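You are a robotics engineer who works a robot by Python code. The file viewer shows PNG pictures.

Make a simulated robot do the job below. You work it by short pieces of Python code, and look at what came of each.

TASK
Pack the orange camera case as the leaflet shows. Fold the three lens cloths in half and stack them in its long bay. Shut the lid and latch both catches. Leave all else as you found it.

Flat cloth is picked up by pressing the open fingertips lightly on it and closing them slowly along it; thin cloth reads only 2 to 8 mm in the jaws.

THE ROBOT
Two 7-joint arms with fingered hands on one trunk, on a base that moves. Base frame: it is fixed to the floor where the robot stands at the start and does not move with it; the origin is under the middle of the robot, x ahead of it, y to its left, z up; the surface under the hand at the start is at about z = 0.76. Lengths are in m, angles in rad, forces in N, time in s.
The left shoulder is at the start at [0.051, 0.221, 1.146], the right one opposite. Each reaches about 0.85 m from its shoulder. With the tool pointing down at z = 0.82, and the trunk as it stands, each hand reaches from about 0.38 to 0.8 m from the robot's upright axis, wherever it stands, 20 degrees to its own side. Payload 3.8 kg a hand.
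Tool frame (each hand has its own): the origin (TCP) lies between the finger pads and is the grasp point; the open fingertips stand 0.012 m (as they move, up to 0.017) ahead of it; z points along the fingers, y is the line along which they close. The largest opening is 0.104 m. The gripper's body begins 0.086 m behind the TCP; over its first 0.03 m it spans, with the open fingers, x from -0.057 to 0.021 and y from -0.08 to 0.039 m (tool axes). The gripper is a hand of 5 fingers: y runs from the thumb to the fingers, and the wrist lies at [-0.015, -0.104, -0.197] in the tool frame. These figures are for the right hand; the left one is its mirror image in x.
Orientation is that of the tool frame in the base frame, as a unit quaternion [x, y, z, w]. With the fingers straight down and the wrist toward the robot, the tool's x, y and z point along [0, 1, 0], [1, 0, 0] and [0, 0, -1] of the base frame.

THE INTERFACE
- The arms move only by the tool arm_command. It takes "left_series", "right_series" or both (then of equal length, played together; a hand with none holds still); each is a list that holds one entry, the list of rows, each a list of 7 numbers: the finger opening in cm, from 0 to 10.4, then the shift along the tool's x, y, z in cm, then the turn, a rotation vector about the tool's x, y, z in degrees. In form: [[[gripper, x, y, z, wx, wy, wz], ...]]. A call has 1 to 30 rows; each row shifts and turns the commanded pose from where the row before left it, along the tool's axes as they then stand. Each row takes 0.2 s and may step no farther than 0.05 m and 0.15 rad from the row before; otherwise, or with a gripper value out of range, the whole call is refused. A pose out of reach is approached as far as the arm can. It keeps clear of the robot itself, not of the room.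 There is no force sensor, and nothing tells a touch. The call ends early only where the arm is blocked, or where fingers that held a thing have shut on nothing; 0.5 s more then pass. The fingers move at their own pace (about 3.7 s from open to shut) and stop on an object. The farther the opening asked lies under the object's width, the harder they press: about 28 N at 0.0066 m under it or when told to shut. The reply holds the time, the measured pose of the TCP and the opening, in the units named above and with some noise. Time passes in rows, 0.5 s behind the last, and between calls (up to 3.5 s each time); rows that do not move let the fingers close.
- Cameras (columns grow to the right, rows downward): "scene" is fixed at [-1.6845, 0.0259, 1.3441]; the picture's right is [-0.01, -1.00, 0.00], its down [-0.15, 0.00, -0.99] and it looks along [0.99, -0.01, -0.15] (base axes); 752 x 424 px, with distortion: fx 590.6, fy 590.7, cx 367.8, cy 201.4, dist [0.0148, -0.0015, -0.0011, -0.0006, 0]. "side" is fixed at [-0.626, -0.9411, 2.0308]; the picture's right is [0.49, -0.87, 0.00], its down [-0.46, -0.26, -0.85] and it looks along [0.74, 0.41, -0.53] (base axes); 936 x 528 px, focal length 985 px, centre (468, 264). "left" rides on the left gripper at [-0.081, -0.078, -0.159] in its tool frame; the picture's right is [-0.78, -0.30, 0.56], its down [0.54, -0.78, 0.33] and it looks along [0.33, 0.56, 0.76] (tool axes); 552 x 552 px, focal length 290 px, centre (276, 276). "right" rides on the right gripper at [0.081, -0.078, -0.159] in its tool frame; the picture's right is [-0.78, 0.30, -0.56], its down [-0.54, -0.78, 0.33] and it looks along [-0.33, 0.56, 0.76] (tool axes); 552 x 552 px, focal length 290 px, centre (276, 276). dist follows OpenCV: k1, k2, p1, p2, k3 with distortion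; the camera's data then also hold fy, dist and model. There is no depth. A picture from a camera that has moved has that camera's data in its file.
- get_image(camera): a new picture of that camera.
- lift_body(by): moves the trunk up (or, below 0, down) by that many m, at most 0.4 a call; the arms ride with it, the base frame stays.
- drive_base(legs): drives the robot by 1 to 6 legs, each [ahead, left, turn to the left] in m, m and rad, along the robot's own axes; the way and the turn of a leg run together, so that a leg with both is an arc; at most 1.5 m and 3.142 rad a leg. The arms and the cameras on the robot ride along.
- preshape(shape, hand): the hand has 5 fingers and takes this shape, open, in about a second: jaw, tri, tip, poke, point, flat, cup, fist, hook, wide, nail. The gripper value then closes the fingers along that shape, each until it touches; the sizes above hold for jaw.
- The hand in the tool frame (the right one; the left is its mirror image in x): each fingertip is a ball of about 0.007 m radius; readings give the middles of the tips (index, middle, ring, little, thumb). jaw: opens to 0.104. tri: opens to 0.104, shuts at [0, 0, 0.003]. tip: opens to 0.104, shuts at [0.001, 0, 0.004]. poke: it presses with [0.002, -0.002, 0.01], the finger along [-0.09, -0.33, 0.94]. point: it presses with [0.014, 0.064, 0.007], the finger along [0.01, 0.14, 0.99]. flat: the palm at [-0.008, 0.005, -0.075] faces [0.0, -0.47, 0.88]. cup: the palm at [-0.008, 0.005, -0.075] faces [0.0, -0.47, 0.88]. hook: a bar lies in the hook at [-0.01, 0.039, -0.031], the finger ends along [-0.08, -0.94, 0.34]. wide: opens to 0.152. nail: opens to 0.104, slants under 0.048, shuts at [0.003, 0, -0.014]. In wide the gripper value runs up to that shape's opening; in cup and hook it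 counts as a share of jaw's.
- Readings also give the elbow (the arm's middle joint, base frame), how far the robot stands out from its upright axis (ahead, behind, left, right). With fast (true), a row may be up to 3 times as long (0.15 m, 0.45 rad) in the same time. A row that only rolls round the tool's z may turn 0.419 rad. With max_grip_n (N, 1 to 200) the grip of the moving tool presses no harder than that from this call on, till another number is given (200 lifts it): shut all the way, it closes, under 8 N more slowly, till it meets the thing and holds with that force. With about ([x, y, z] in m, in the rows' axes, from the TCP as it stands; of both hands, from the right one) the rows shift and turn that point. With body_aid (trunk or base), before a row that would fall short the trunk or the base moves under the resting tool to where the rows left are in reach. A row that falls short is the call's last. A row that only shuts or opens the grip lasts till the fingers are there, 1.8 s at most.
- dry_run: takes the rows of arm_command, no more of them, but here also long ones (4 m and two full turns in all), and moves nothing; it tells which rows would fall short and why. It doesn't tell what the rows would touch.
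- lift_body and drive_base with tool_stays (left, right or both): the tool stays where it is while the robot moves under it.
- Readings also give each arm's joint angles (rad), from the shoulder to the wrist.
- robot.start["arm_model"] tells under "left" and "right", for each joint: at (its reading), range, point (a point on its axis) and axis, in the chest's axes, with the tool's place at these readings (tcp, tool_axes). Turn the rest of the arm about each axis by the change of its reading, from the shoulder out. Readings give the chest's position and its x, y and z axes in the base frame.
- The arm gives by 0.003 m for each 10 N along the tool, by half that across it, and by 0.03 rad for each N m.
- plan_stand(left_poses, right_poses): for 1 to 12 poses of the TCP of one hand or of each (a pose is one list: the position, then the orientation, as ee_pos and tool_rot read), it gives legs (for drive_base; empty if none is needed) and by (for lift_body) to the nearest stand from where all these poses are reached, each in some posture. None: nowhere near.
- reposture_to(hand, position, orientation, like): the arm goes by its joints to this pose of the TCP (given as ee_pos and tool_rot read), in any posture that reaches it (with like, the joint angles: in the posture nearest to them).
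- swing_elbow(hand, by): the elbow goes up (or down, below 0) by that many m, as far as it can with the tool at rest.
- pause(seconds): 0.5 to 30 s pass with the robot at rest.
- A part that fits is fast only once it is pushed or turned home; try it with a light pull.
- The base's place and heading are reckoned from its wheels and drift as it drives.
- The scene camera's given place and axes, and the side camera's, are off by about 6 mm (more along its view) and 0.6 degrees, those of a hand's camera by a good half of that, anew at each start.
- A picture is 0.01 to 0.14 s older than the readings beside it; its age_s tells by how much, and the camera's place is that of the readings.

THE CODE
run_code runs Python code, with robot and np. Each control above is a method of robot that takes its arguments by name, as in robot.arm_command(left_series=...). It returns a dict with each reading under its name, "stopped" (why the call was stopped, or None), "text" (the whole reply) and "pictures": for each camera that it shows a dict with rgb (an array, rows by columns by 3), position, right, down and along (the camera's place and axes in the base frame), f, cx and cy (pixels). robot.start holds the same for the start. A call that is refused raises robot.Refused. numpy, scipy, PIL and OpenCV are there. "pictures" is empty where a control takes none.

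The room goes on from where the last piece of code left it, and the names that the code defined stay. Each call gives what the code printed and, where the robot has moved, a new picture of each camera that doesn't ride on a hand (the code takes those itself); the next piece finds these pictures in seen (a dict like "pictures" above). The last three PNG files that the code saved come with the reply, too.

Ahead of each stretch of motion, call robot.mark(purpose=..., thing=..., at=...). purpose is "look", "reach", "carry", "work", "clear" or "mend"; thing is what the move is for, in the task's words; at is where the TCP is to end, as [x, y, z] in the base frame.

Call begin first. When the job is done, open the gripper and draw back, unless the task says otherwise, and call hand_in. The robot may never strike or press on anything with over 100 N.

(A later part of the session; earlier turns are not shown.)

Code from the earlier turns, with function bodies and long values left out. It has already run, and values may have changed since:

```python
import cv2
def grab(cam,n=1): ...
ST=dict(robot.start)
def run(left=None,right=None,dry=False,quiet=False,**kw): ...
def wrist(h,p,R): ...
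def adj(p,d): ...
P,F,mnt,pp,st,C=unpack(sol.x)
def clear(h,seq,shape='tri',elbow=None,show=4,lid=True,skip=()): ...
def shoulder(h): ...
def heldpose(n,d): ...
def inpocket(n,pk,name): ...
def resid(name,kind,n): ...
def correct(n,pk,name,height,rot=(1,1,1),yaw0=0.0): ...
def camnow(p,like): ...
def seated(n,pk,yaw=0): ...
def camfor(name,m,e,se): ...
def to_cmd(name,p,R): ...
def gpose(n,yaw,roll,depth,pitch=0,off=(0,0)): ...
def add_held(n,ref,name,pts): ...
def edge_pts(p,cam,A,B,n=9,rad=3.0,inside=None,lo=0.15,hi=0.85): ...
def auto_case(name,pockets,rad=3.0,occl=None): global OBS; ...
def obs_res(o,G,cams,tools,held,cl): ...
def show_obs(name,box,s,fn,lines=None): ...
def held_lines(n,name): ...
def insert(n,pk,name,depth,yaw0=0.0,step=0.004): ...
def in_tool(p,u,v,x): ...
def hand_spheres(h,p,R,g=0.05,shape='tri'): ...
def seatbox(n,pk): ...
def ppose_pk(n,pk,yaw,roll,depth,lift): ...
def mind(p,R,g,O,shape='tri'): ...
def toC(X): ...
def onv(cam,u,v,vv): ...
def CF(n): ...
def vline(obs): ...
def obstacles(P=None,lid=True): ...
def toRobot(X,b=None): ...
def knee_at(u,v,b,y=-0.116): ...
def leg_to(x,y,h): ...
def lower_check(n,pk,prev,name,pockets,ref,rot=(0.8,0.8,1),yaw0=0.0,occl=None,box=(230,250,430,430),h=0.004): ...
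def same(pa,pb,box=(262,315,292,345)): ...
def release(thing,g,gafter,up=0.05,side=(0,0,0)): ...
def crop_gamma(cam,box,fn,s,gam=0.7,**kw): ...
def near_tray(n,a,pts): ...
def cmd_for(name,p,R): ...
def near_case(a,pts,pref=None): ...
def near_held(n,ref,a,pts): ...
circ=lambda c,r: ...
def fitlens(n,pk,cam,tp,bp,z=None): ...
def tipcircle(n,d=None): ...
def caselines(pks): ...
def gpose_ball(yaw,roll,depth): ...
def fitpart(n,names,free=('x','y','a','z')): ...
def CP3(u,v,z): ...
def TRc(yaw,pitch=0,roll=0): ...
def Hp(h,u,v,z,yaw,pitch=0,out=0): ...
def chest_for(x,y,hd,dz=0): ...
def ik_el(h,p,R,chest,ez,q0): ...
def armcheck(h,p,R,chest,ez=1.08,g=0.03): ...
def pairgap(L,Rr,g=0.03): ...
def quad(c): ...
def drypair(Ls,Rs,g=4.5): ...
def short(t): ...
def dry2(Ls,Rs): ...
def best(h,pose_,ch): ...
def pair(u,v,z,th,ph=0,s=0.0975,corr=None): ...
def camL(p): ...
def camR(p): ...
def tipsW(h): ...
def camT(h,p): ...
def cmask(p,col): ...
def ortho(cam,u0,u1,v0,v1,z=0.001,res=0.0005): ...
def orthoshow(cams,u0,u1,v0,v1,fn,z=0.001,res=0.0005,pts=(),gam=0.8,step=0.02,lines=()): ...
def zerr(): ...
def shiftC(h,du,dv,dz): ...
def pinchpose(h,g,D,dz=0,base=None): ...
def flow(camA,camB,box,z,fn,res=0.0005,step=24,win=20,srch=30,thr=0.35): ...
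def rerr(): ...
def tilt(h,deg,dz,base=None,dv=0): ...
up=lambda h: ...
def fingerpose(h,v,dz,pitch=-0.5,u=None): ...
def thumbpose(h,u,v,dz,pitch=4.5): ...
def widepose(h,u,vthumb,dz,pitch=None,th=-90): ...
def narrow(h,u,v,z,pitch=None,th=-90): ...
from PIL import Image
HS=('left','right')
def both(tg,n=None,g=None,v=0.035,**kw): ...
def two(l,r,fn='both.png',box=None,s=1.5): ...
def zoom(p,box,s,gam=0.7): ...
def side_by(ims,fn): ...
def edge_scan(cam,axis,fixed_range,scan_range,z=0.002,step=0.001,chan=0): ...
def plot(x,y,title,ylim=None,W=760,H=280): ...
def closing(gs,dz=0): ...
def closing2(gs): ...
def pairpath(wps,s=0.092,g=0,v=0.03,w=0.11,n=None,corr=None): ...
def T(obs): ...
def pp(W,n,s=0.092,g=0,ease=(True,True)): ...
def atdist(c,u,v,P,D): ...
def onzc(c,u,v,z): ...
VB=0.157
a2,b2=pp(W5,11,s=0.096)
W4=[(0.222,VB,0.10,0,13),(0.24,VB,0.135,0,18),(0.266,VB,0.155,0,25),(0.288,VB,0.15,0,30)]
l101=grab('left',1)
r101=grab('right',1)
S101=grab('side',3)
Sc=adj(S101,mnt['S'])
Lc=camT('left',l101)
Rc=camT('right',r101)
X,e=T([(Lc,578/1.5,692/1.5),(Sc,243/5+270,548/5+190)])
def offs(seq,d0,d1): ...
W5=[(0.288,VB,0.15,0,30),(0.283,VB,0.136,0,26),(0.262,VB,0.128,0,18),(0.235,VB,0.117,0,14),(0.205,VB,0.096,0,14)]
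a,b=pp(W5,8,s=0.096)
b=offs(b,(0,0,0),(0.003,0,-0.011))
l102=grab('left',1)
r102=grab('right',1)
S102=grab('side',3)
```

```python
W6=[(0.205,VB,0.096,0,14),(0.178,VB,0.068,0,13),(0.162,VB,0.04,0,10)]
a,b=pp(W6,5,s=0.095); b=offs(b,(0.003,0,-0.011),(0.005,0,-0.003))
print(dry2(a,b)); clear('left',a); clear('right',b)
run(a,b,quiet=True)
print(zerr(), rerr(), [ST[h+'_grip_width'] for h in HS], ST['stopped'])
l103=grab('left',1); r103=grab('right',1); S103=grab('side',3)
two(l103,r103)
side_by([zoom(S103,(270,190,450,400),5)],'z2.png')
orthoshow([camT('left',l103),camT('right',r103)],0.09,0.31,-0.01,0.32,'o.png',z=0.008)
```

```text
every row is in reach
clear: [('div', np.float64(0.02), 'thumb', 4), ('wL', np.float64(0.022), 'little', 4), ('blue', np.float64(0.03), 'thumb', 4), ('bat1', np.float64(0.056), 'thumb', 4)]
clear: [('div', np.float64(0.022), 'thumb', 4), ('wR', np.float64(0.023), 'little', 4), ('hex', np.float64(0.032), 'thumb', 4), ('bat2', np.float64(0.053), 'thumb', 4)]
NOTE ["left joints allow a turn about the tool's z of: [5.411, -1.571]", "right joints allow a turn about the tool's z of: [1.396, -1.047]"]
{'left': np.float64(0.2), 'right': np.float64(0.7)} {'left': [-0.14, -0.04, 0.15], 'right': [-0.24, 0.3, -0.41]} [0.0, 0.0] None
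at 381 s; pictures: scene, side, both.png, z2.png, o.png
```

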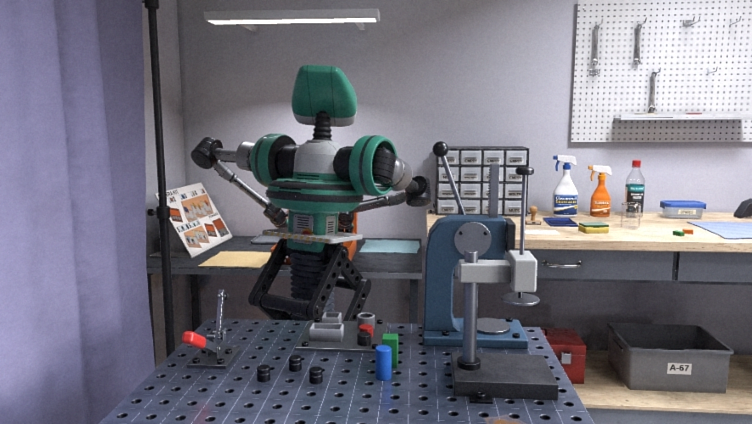

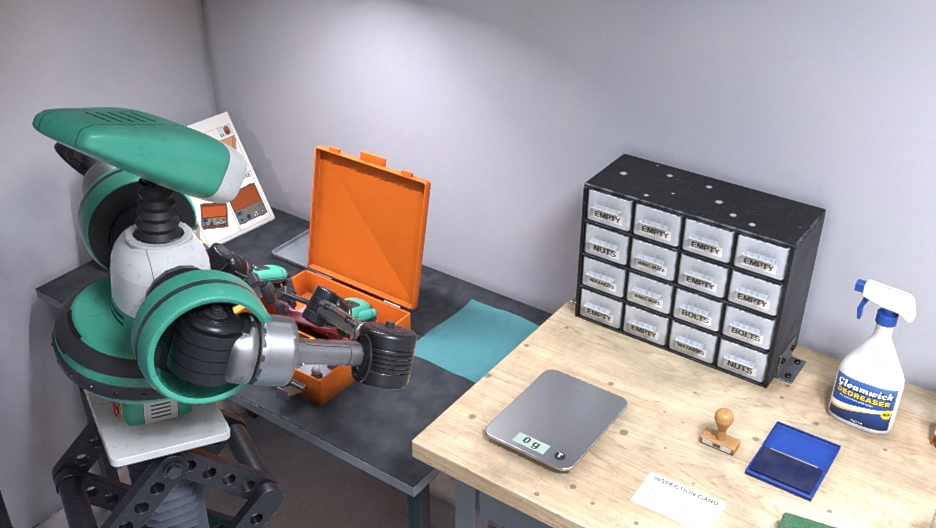

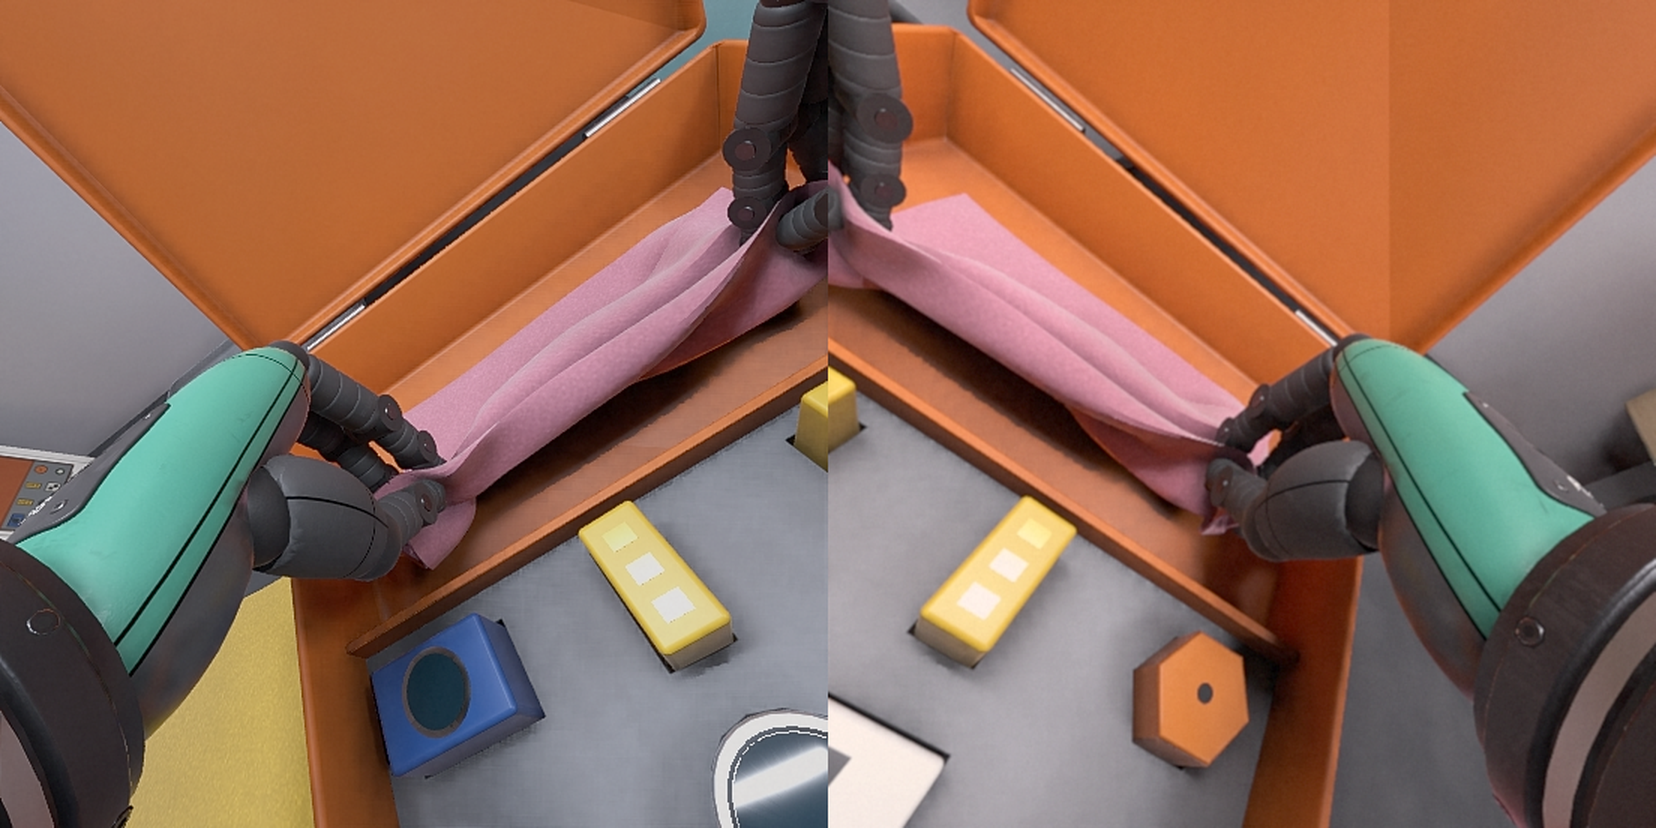

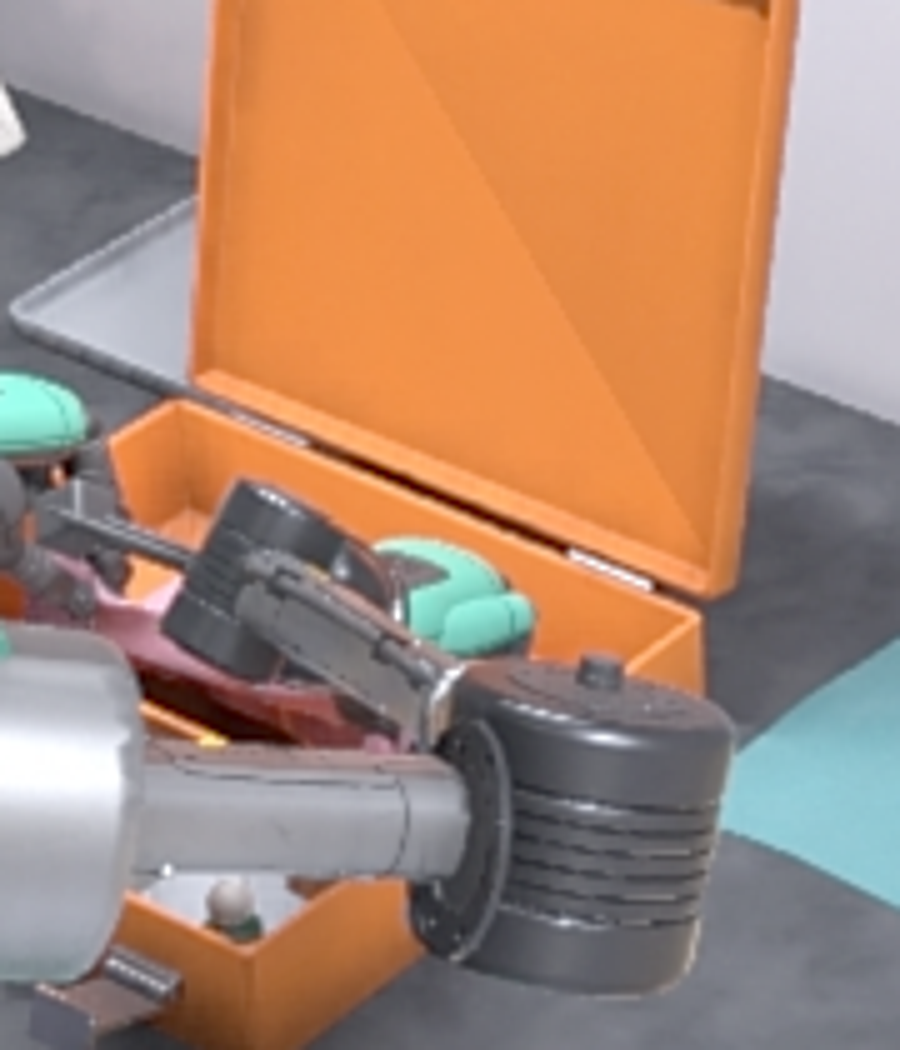

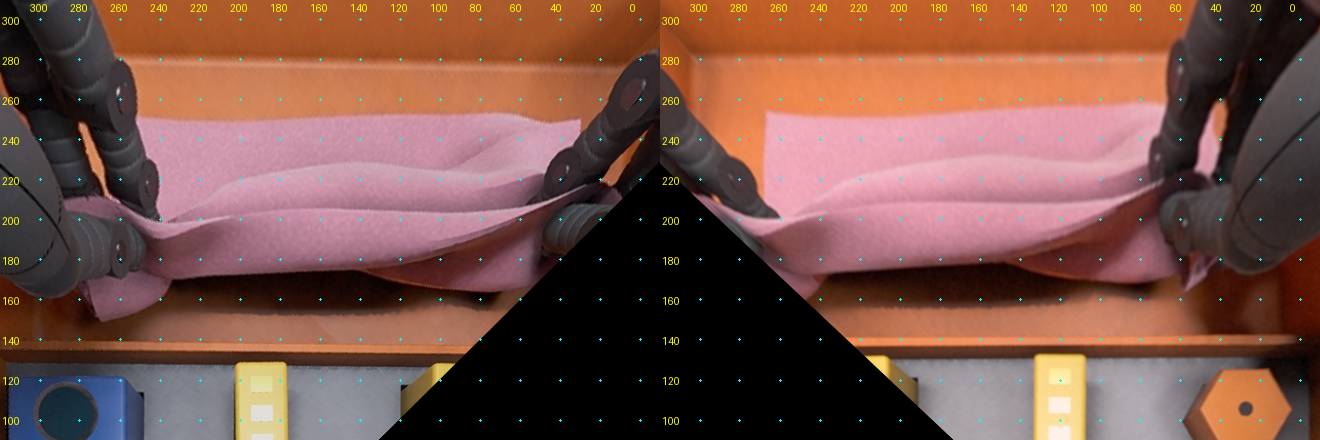

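```python
l103=grab('left',5); r103=grab('right',5)
def enh(im,k=2.0):
    a=np.array(im).astype(float); b=cv2.GaussianBlur(a,(0,0),25); return Image.fromarray(np.clip(b+(a-b)*k,0,255).astype(np.uint8))
enh(zoom(l103,(250,110,552,390),5,1.0)).save('z.png'); enh(zoom(r103,(0,100,302,380),5,1.0)).save('z2.png')
```

```text
at 381 s; pictures: z.png, z2.png
```

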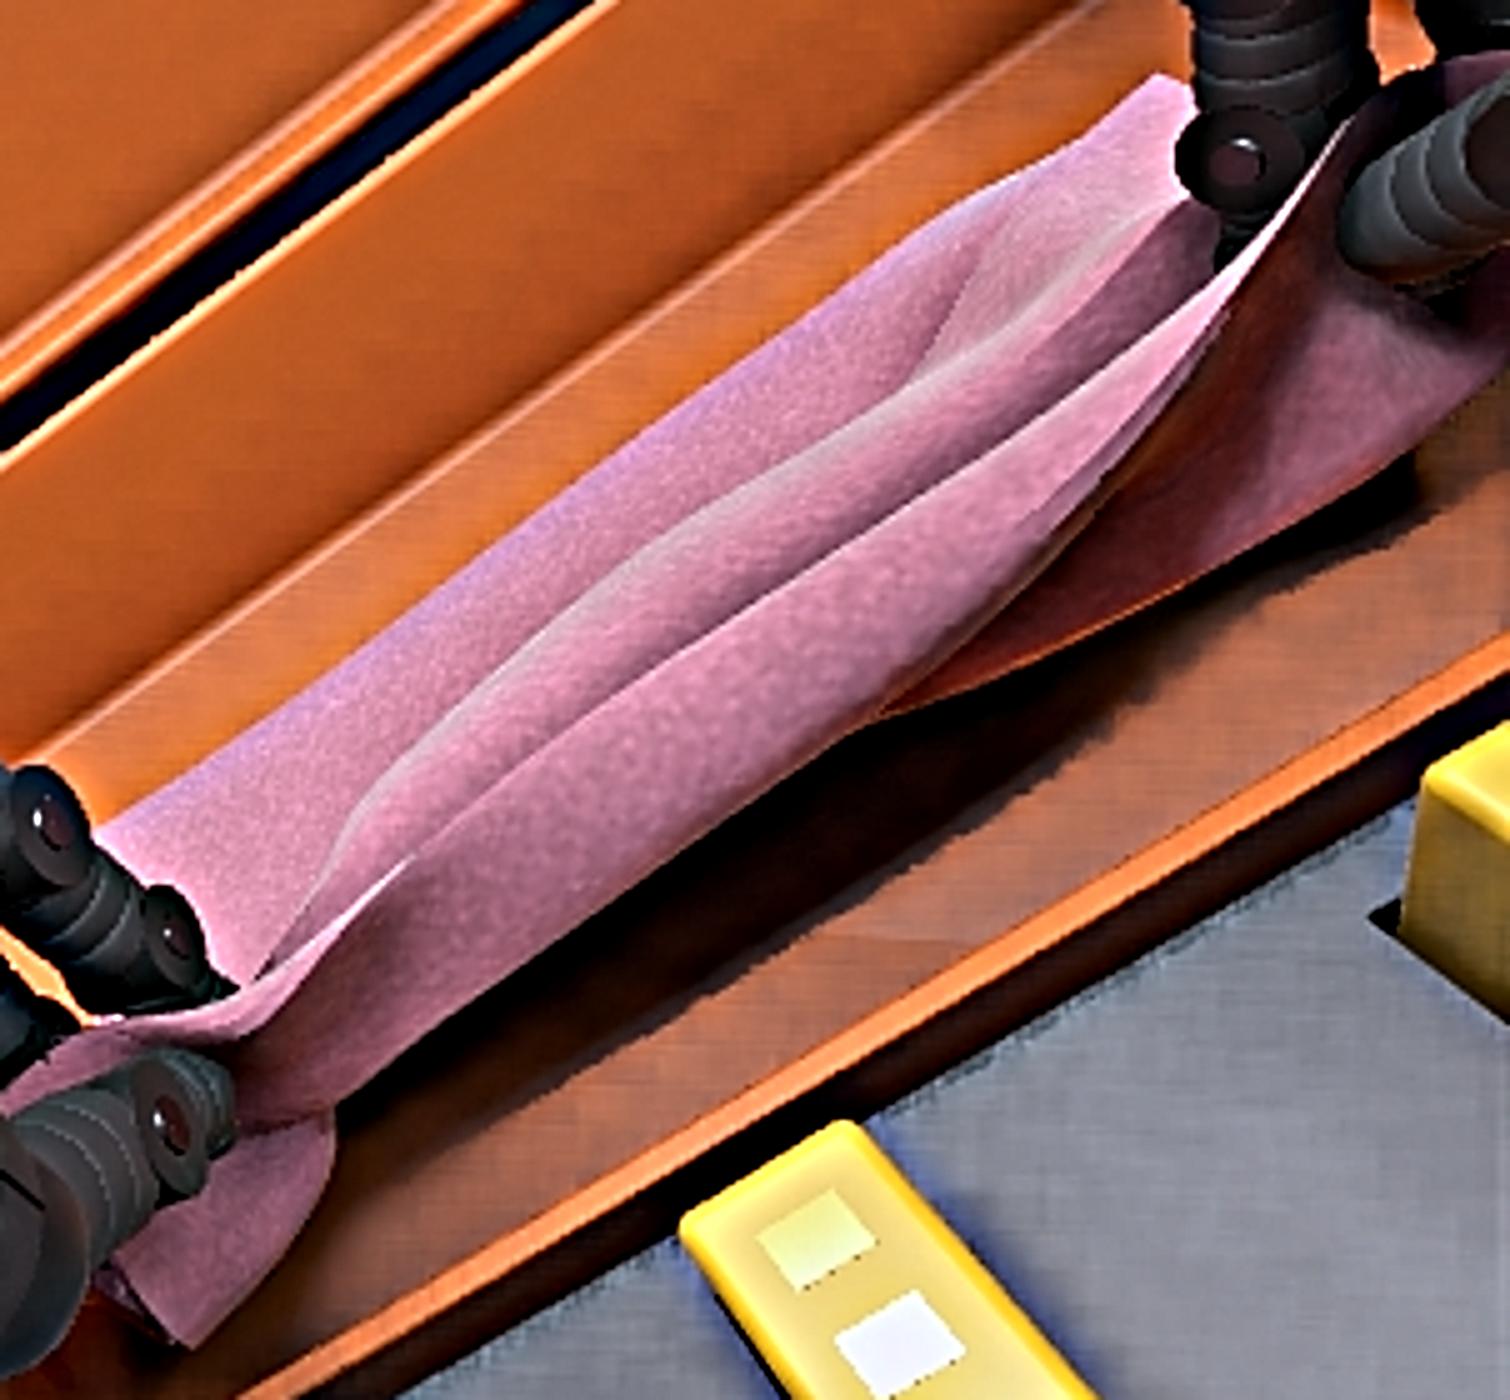

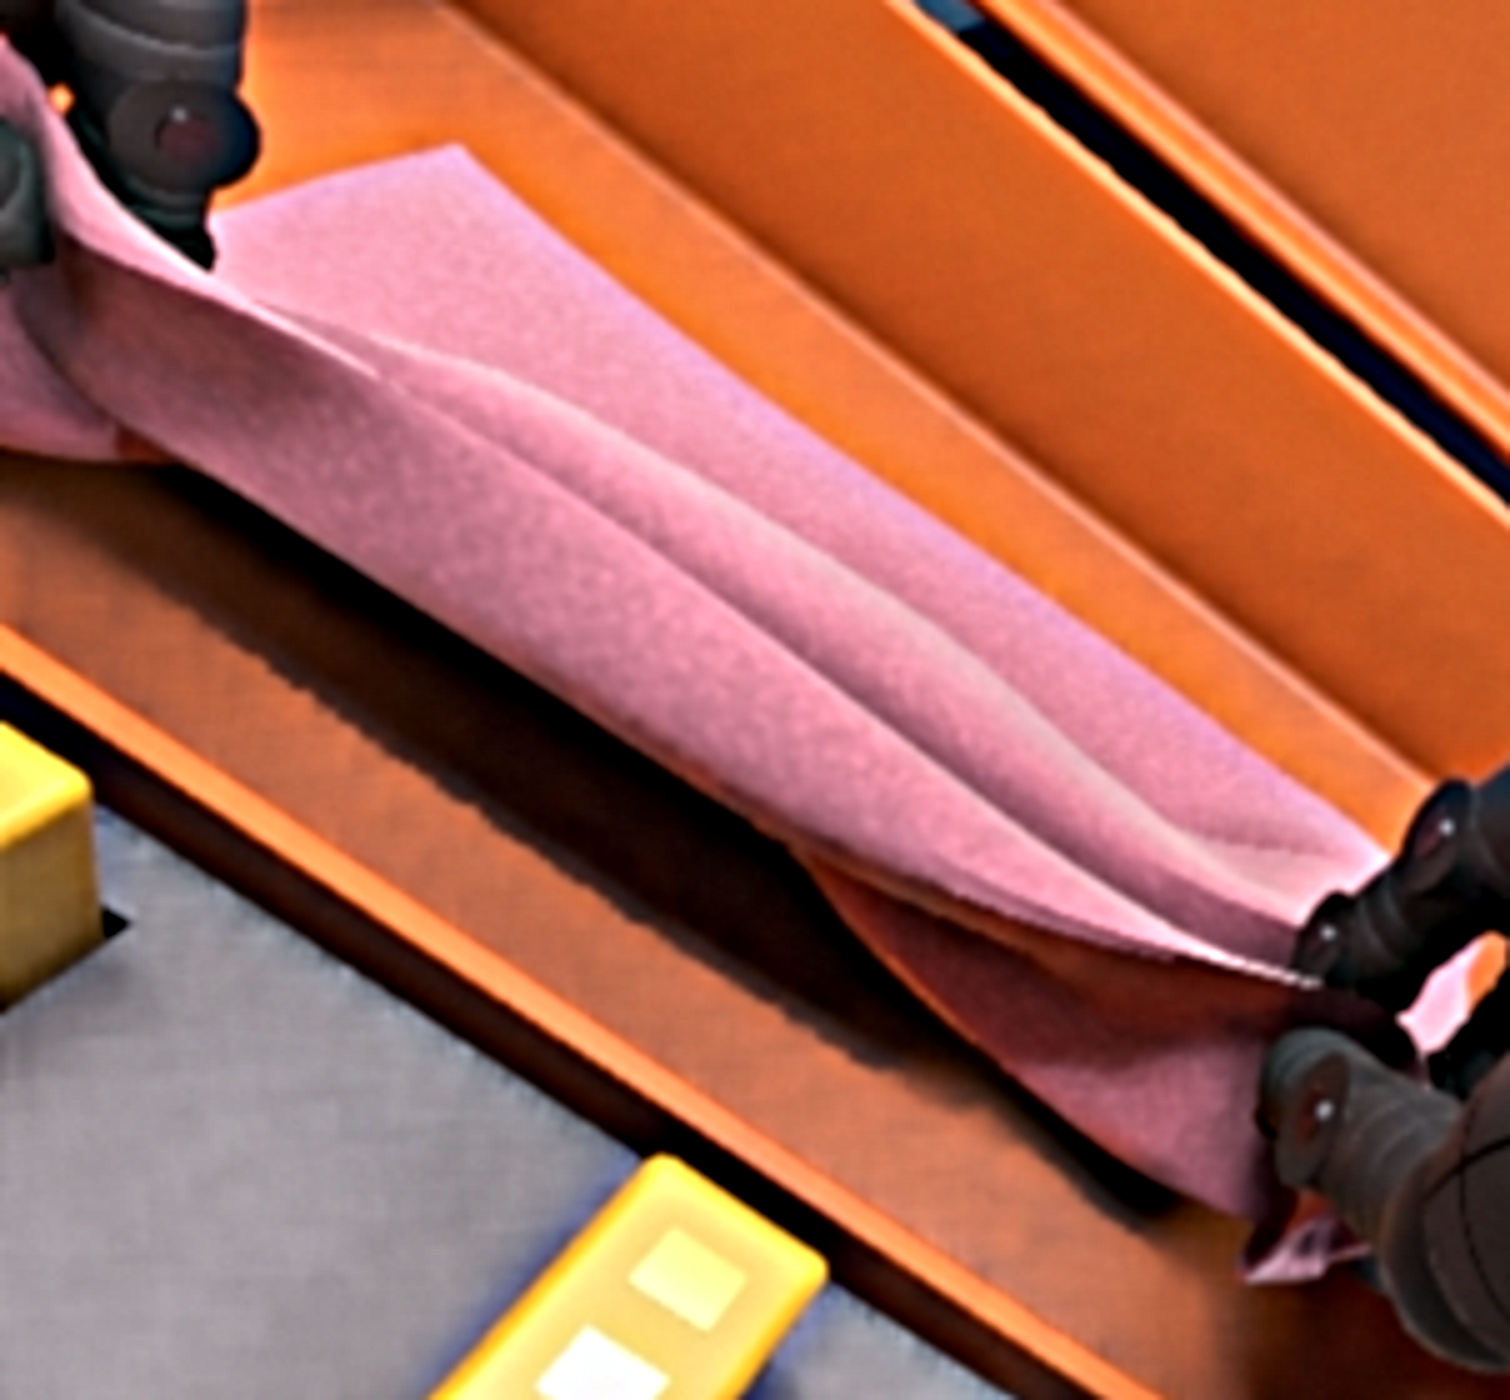

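```python
W7=[(0.162,VB,0.04,0,10),(0.183,VB,0.074,0,16),(0.215,VB,0.09,0,21),(0.25,VB,0.092,0,25),(0.272,VB,0.086,0,27)]
a,b=pp(W7,8,s=0.094); b=offs(b,(0.005,0,-0.003),(0.0,0,-0.001))
print(dry2(a,b)); clear('left',a); clear('right',b)
robot.mark(purpose='work',thing='fold the pink lens cloth edge to edge in the long bay',at=a[-1][0].tolist())
run(a,b,quiet=True)
print(zerr(), rerr(), [ST[h+'_grip_width'] for h in HS], ST['stopped'])
l104=grab('left',2); r104=grab('right',2); S104=grab('side',3)
two(l104,r104)
side_by([zoom(S104,(270,190,450,400),5)],'z2.png')
```

```text
every row is in reach
clear: [('lid', np.float64(0.009), 'finger', 7), ('wB', np.float64(0.02), 'thumb', 7), ('div', np.float64(0.028), 'thumb', 0), ('wL', np.float64(0.033), 'little', 0)]
clear: [('lid', np.float64(0.009), 'finger', 7), ('wB', np.float64(0.019), 'thumb', 7), ('div', np.float64(0.03), 'thumb', 0), ('wR', np.float64(0.034), 'little', 0)]
NOTE ["left joints allow a turn about the tool's z of: [0.698, -1.745]", "right joints allow a turn about the tool's z of: [1.047, -1.745]"]
{'left': np.float64(-0.2), 'right': np.float64(-0.3)} {'left': [0.14, -0.21, 0.17], 'right': [0.19, 0.05, -0.23]} [0.0, 0.0] None
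at 383 s; pictures: scene, side, both.png, z2.png
```

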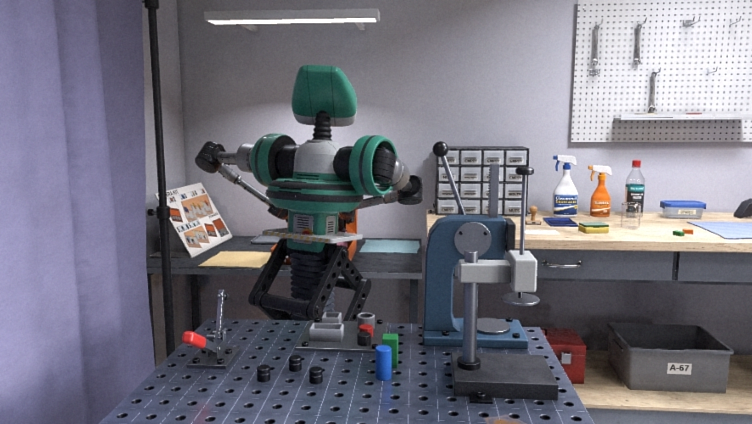

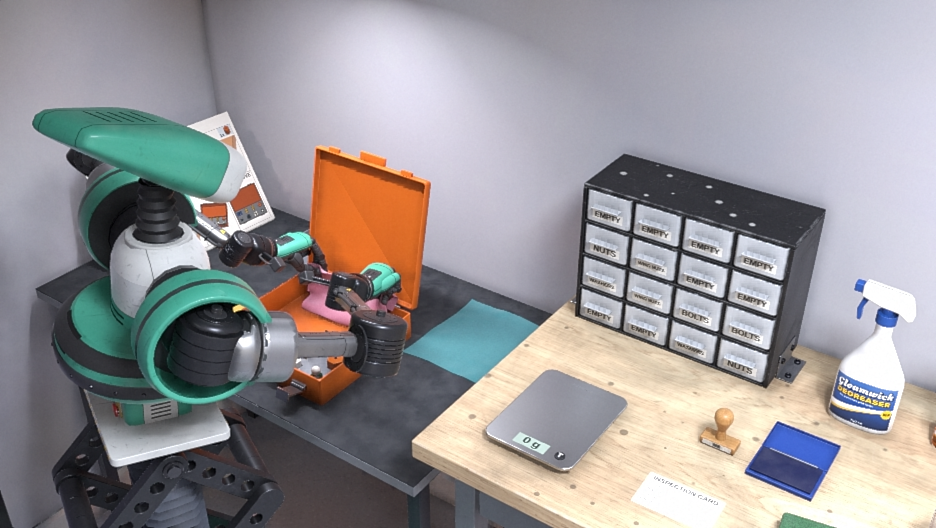

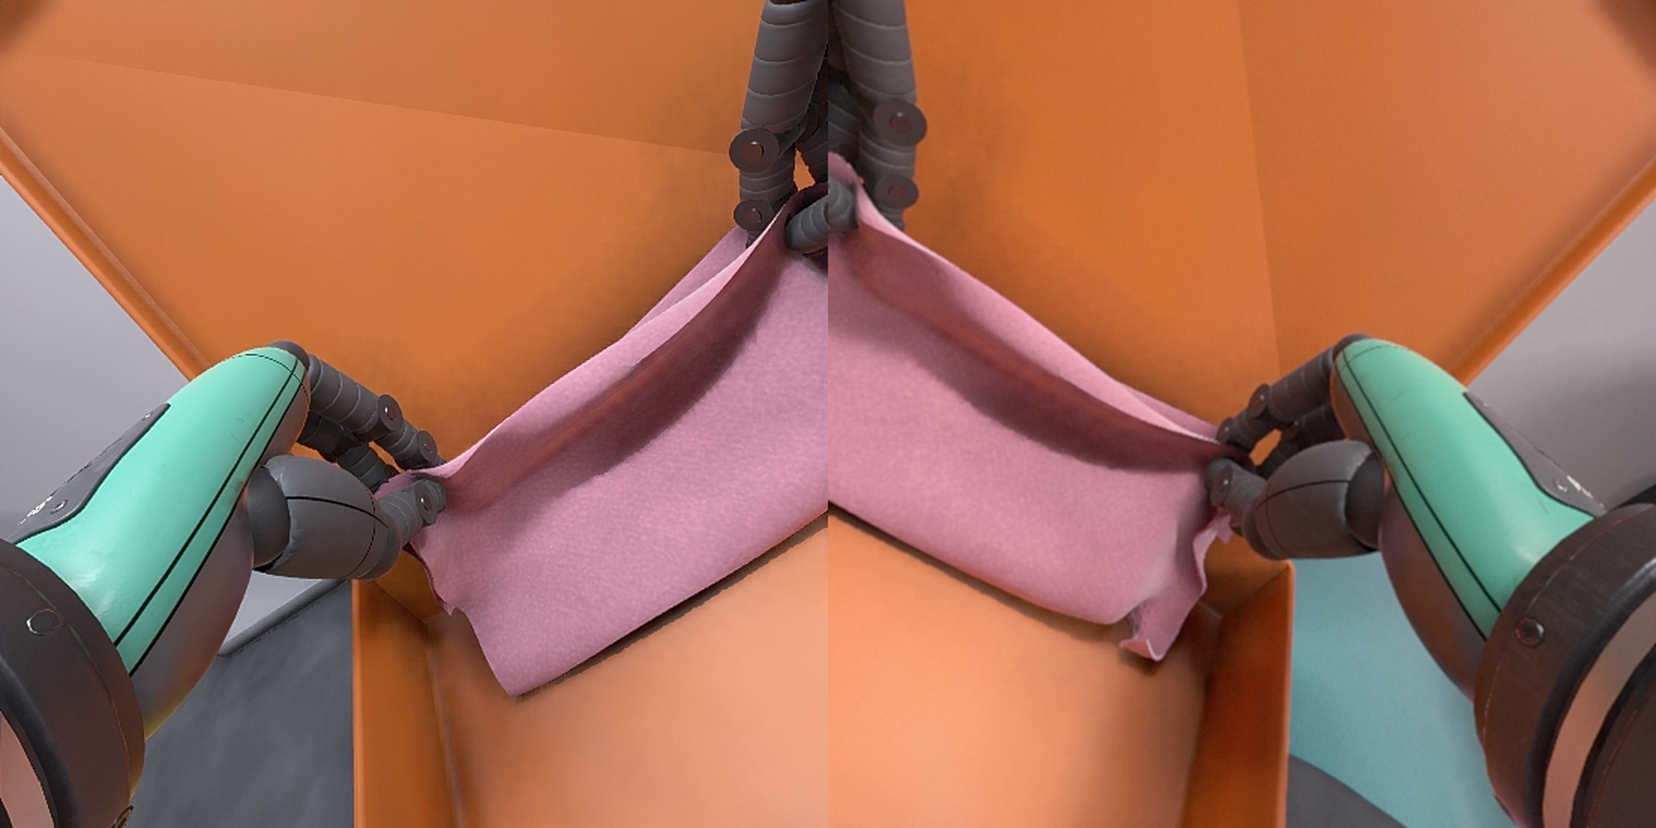

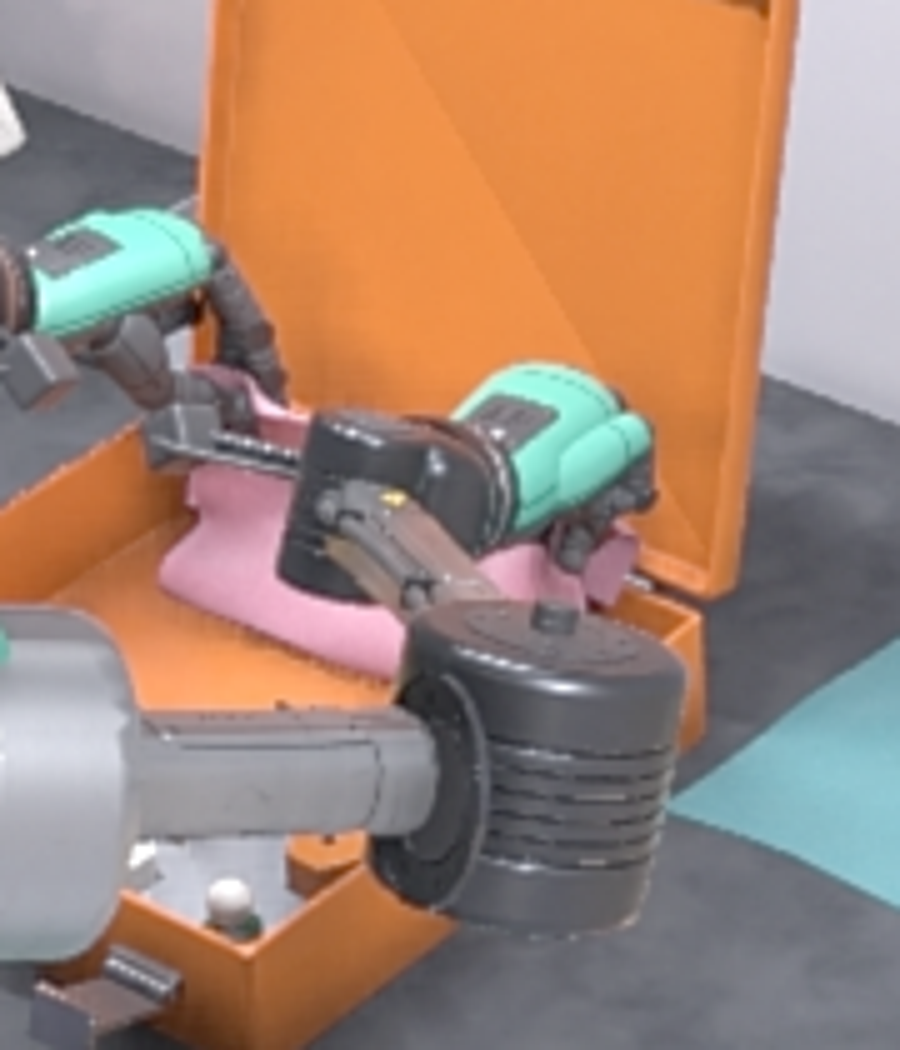

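```python
W8=[(0.272,VB,0.086,0,27),(0.25,VB,0.08,0,26),(0.222,VB,0.064,0,24),(0.202,VB,0.044,0,21)]
a,b=pp(W8,7,s=0.094); b=offs(b,(0,0,-0.001),(0.0,0,-0.002))
print(dry2(a,b)); clear('left',a); clear('right',b)
run(a,b,quiet=True)
print(zerr(), rerr(), [ST[h+'_grip_width'] for h in HS], ST['stopped'])
l105=grab('left',2); r105=grab('right',2); S105=grab('side',3)
two(l105,r105)
side_by([zoom(S105,(270,190,450,400),5),zoom(S104,(350,270,430,340),8)],'z2.png')
orthoshow([camT('left',l105),camT('right',r105)],0.09,0.31,-0.01,0.32,'o.png',z=0.008)
```

```text
every row is in reach
clear: [('lid', np.float64(0.016), 'finger', 0), ('wB', np.float64(0.02), 'finger', 0), ('wL', np.float64(0.029), 'little', 6), ('div', np.float64(0.048), 'thumb', 6)]
clear: [('lid', np.float64(0.015), 'finger', 0), ('wB', np.float64(0.019), 'finger', 0), ('wR', np.float64(0.03), 'little', 6), ('div', np.float64(0.047), 'thumb', 6)]
NOTE ["left joints allow a turn about the tool's z of: [0.873, -1.571]", "right joints allow a turn about the tool's z of: [1.396, -2.269]"]
{'left': np.float64(-0.2), 'right': np.float64(0.2)} {'left': [-0.05, -0.1, 0.19], 'right': [-0.23, -0.03, -0.11]} [0.0, 0.0] None
at 385 s; pictures: scene, side, both.png, z2.png, o.png
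```

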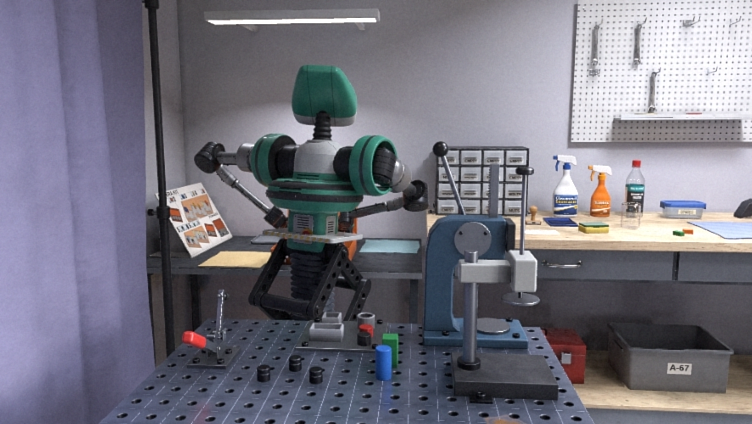

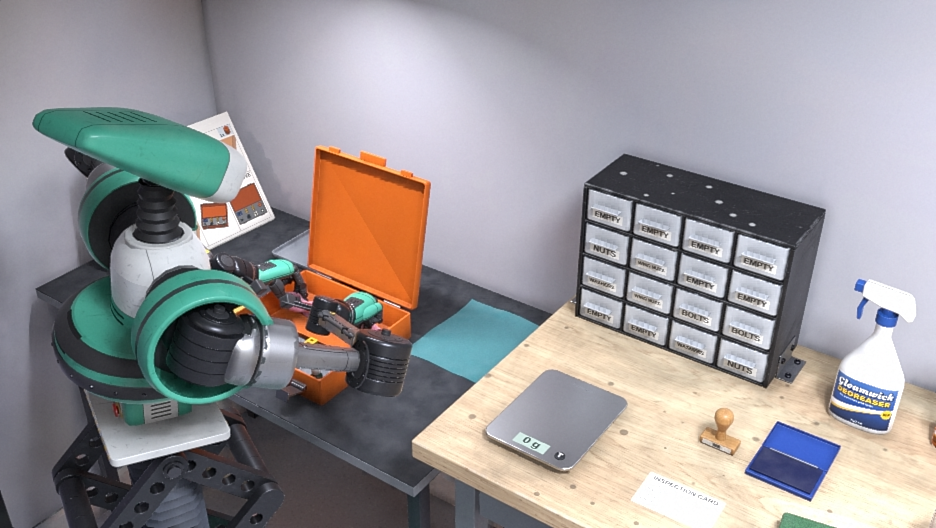

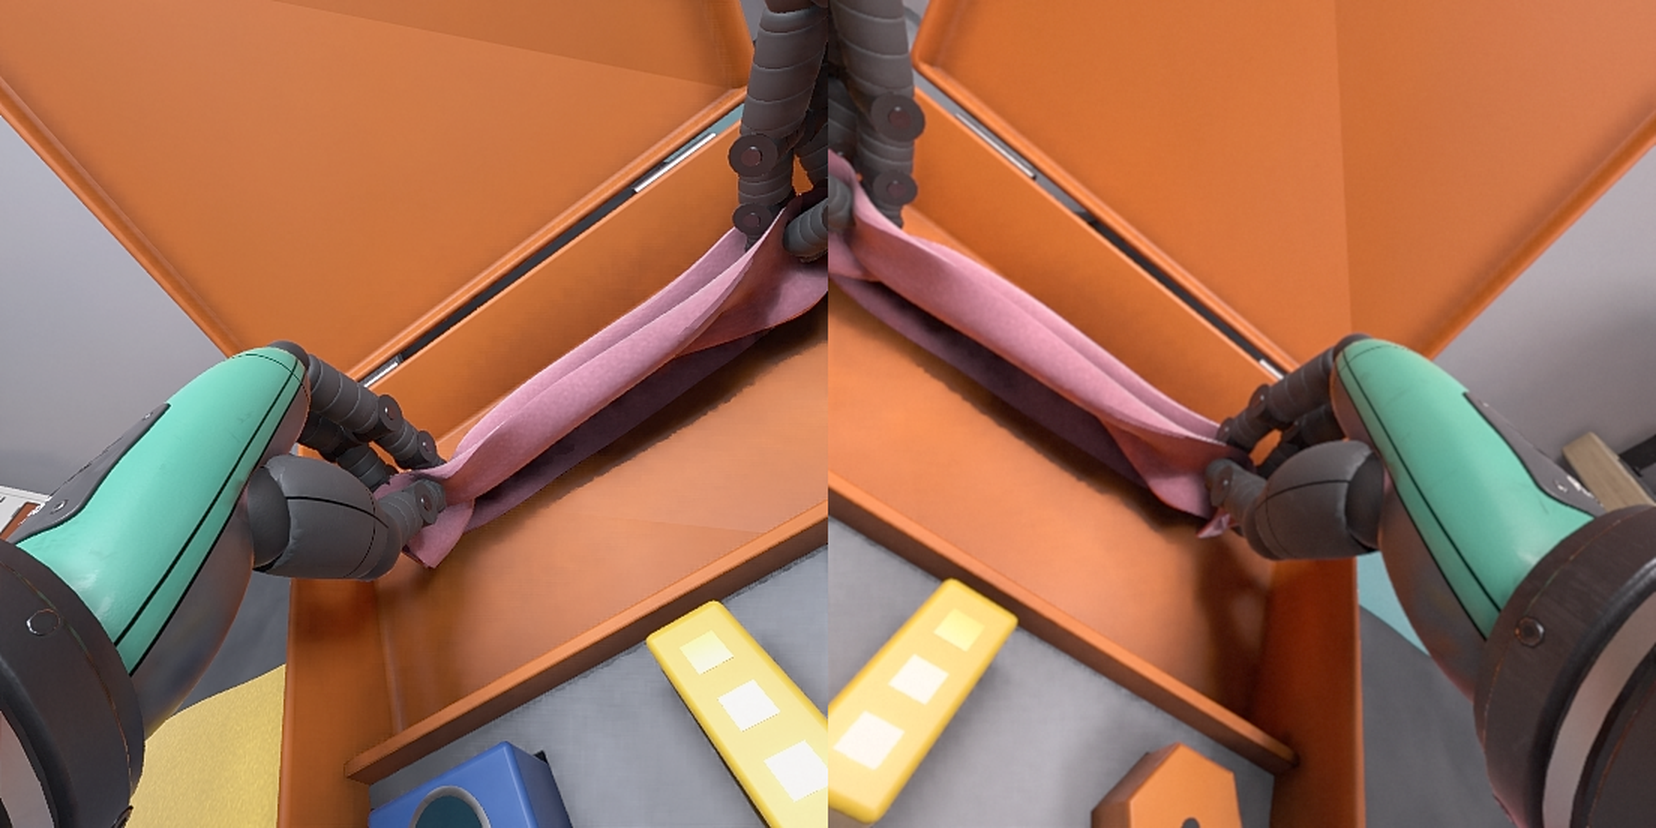

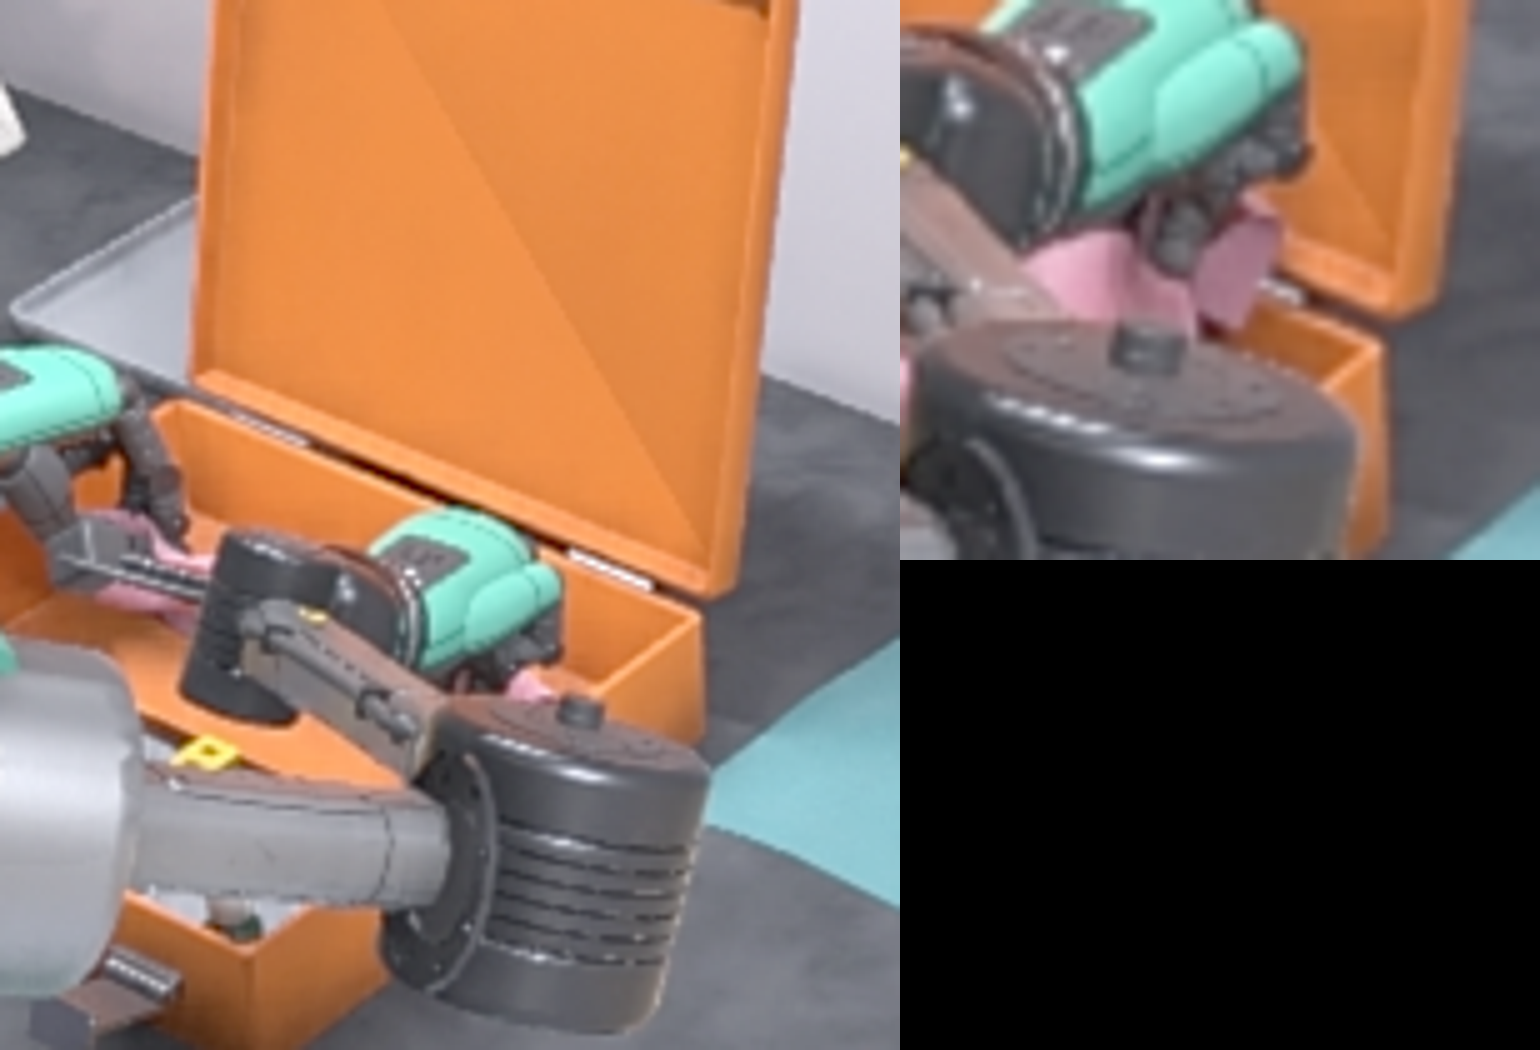

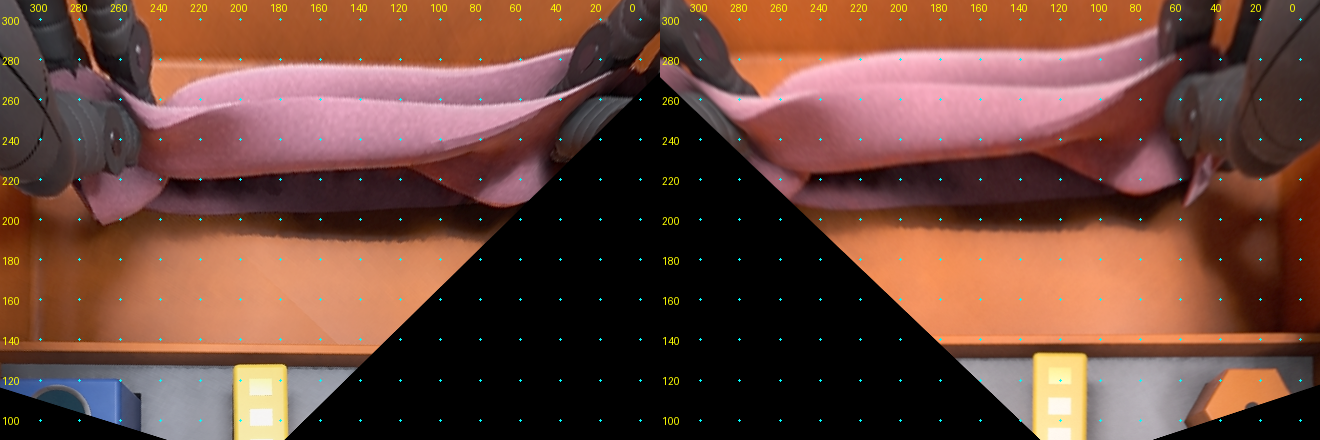

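```python
W9=[(0.202,VB,0.044,0,21),(0.18,VB,0.046,0,17),(0.158,VB,0.042,0,11)]
a,b=pp(W9,5,s=0.095); b=offs(b,(0,0,-0.002),(0.005,0,-0.002))
print(dry2(a,b)); clear('left',a); clear('right',b)
run(a,b,quiet=True)
print(zerr(), rerr(), [ST[h+'_grip_width'] for h in HS], ST['stopped'])
l106=grab('left',3); r106=grab('right',3); S106=grab('side',3)
two(l106,r106)
orthoshow([camT('left',l106),camT('right',r106)],0.09,0.31,-0.01,0.32,'o.png',z=0.008)
```

```text
every row is in reach
clear: [('div', np.float64(0.017), 'thumb', 4), ('wL', np.float64(0.025), 'little', 4), ('blue', np.float64(0.027), 'thumb', 4), ('bat1', np.float64(0.054), 'thumb', 4)]
clear: [('div', np.float64(0.02), 'thumb', 4), ('wR', np.float64(0.026), 'little', 4), ('hex', np.float64(0.03), 'thumb', 4), ('bat2', np.float64(0.051), 'thumb', 4)]
NOTE ["left joints allow a turn about the tool's z of: [5.411, -1.571]", "right joints allow a turn about the tool's z of: [1.396, -2.094]"]
{'left': np.float64(0.3), 'right': np.float64(1.0)} {'left': [-0.27, -0.06, 0.43], 'right': [-0.46, 0.01, -0.32]} [0.0, 0.0] None
at 386 s; pictures: scene, side, both.png, o.png
```

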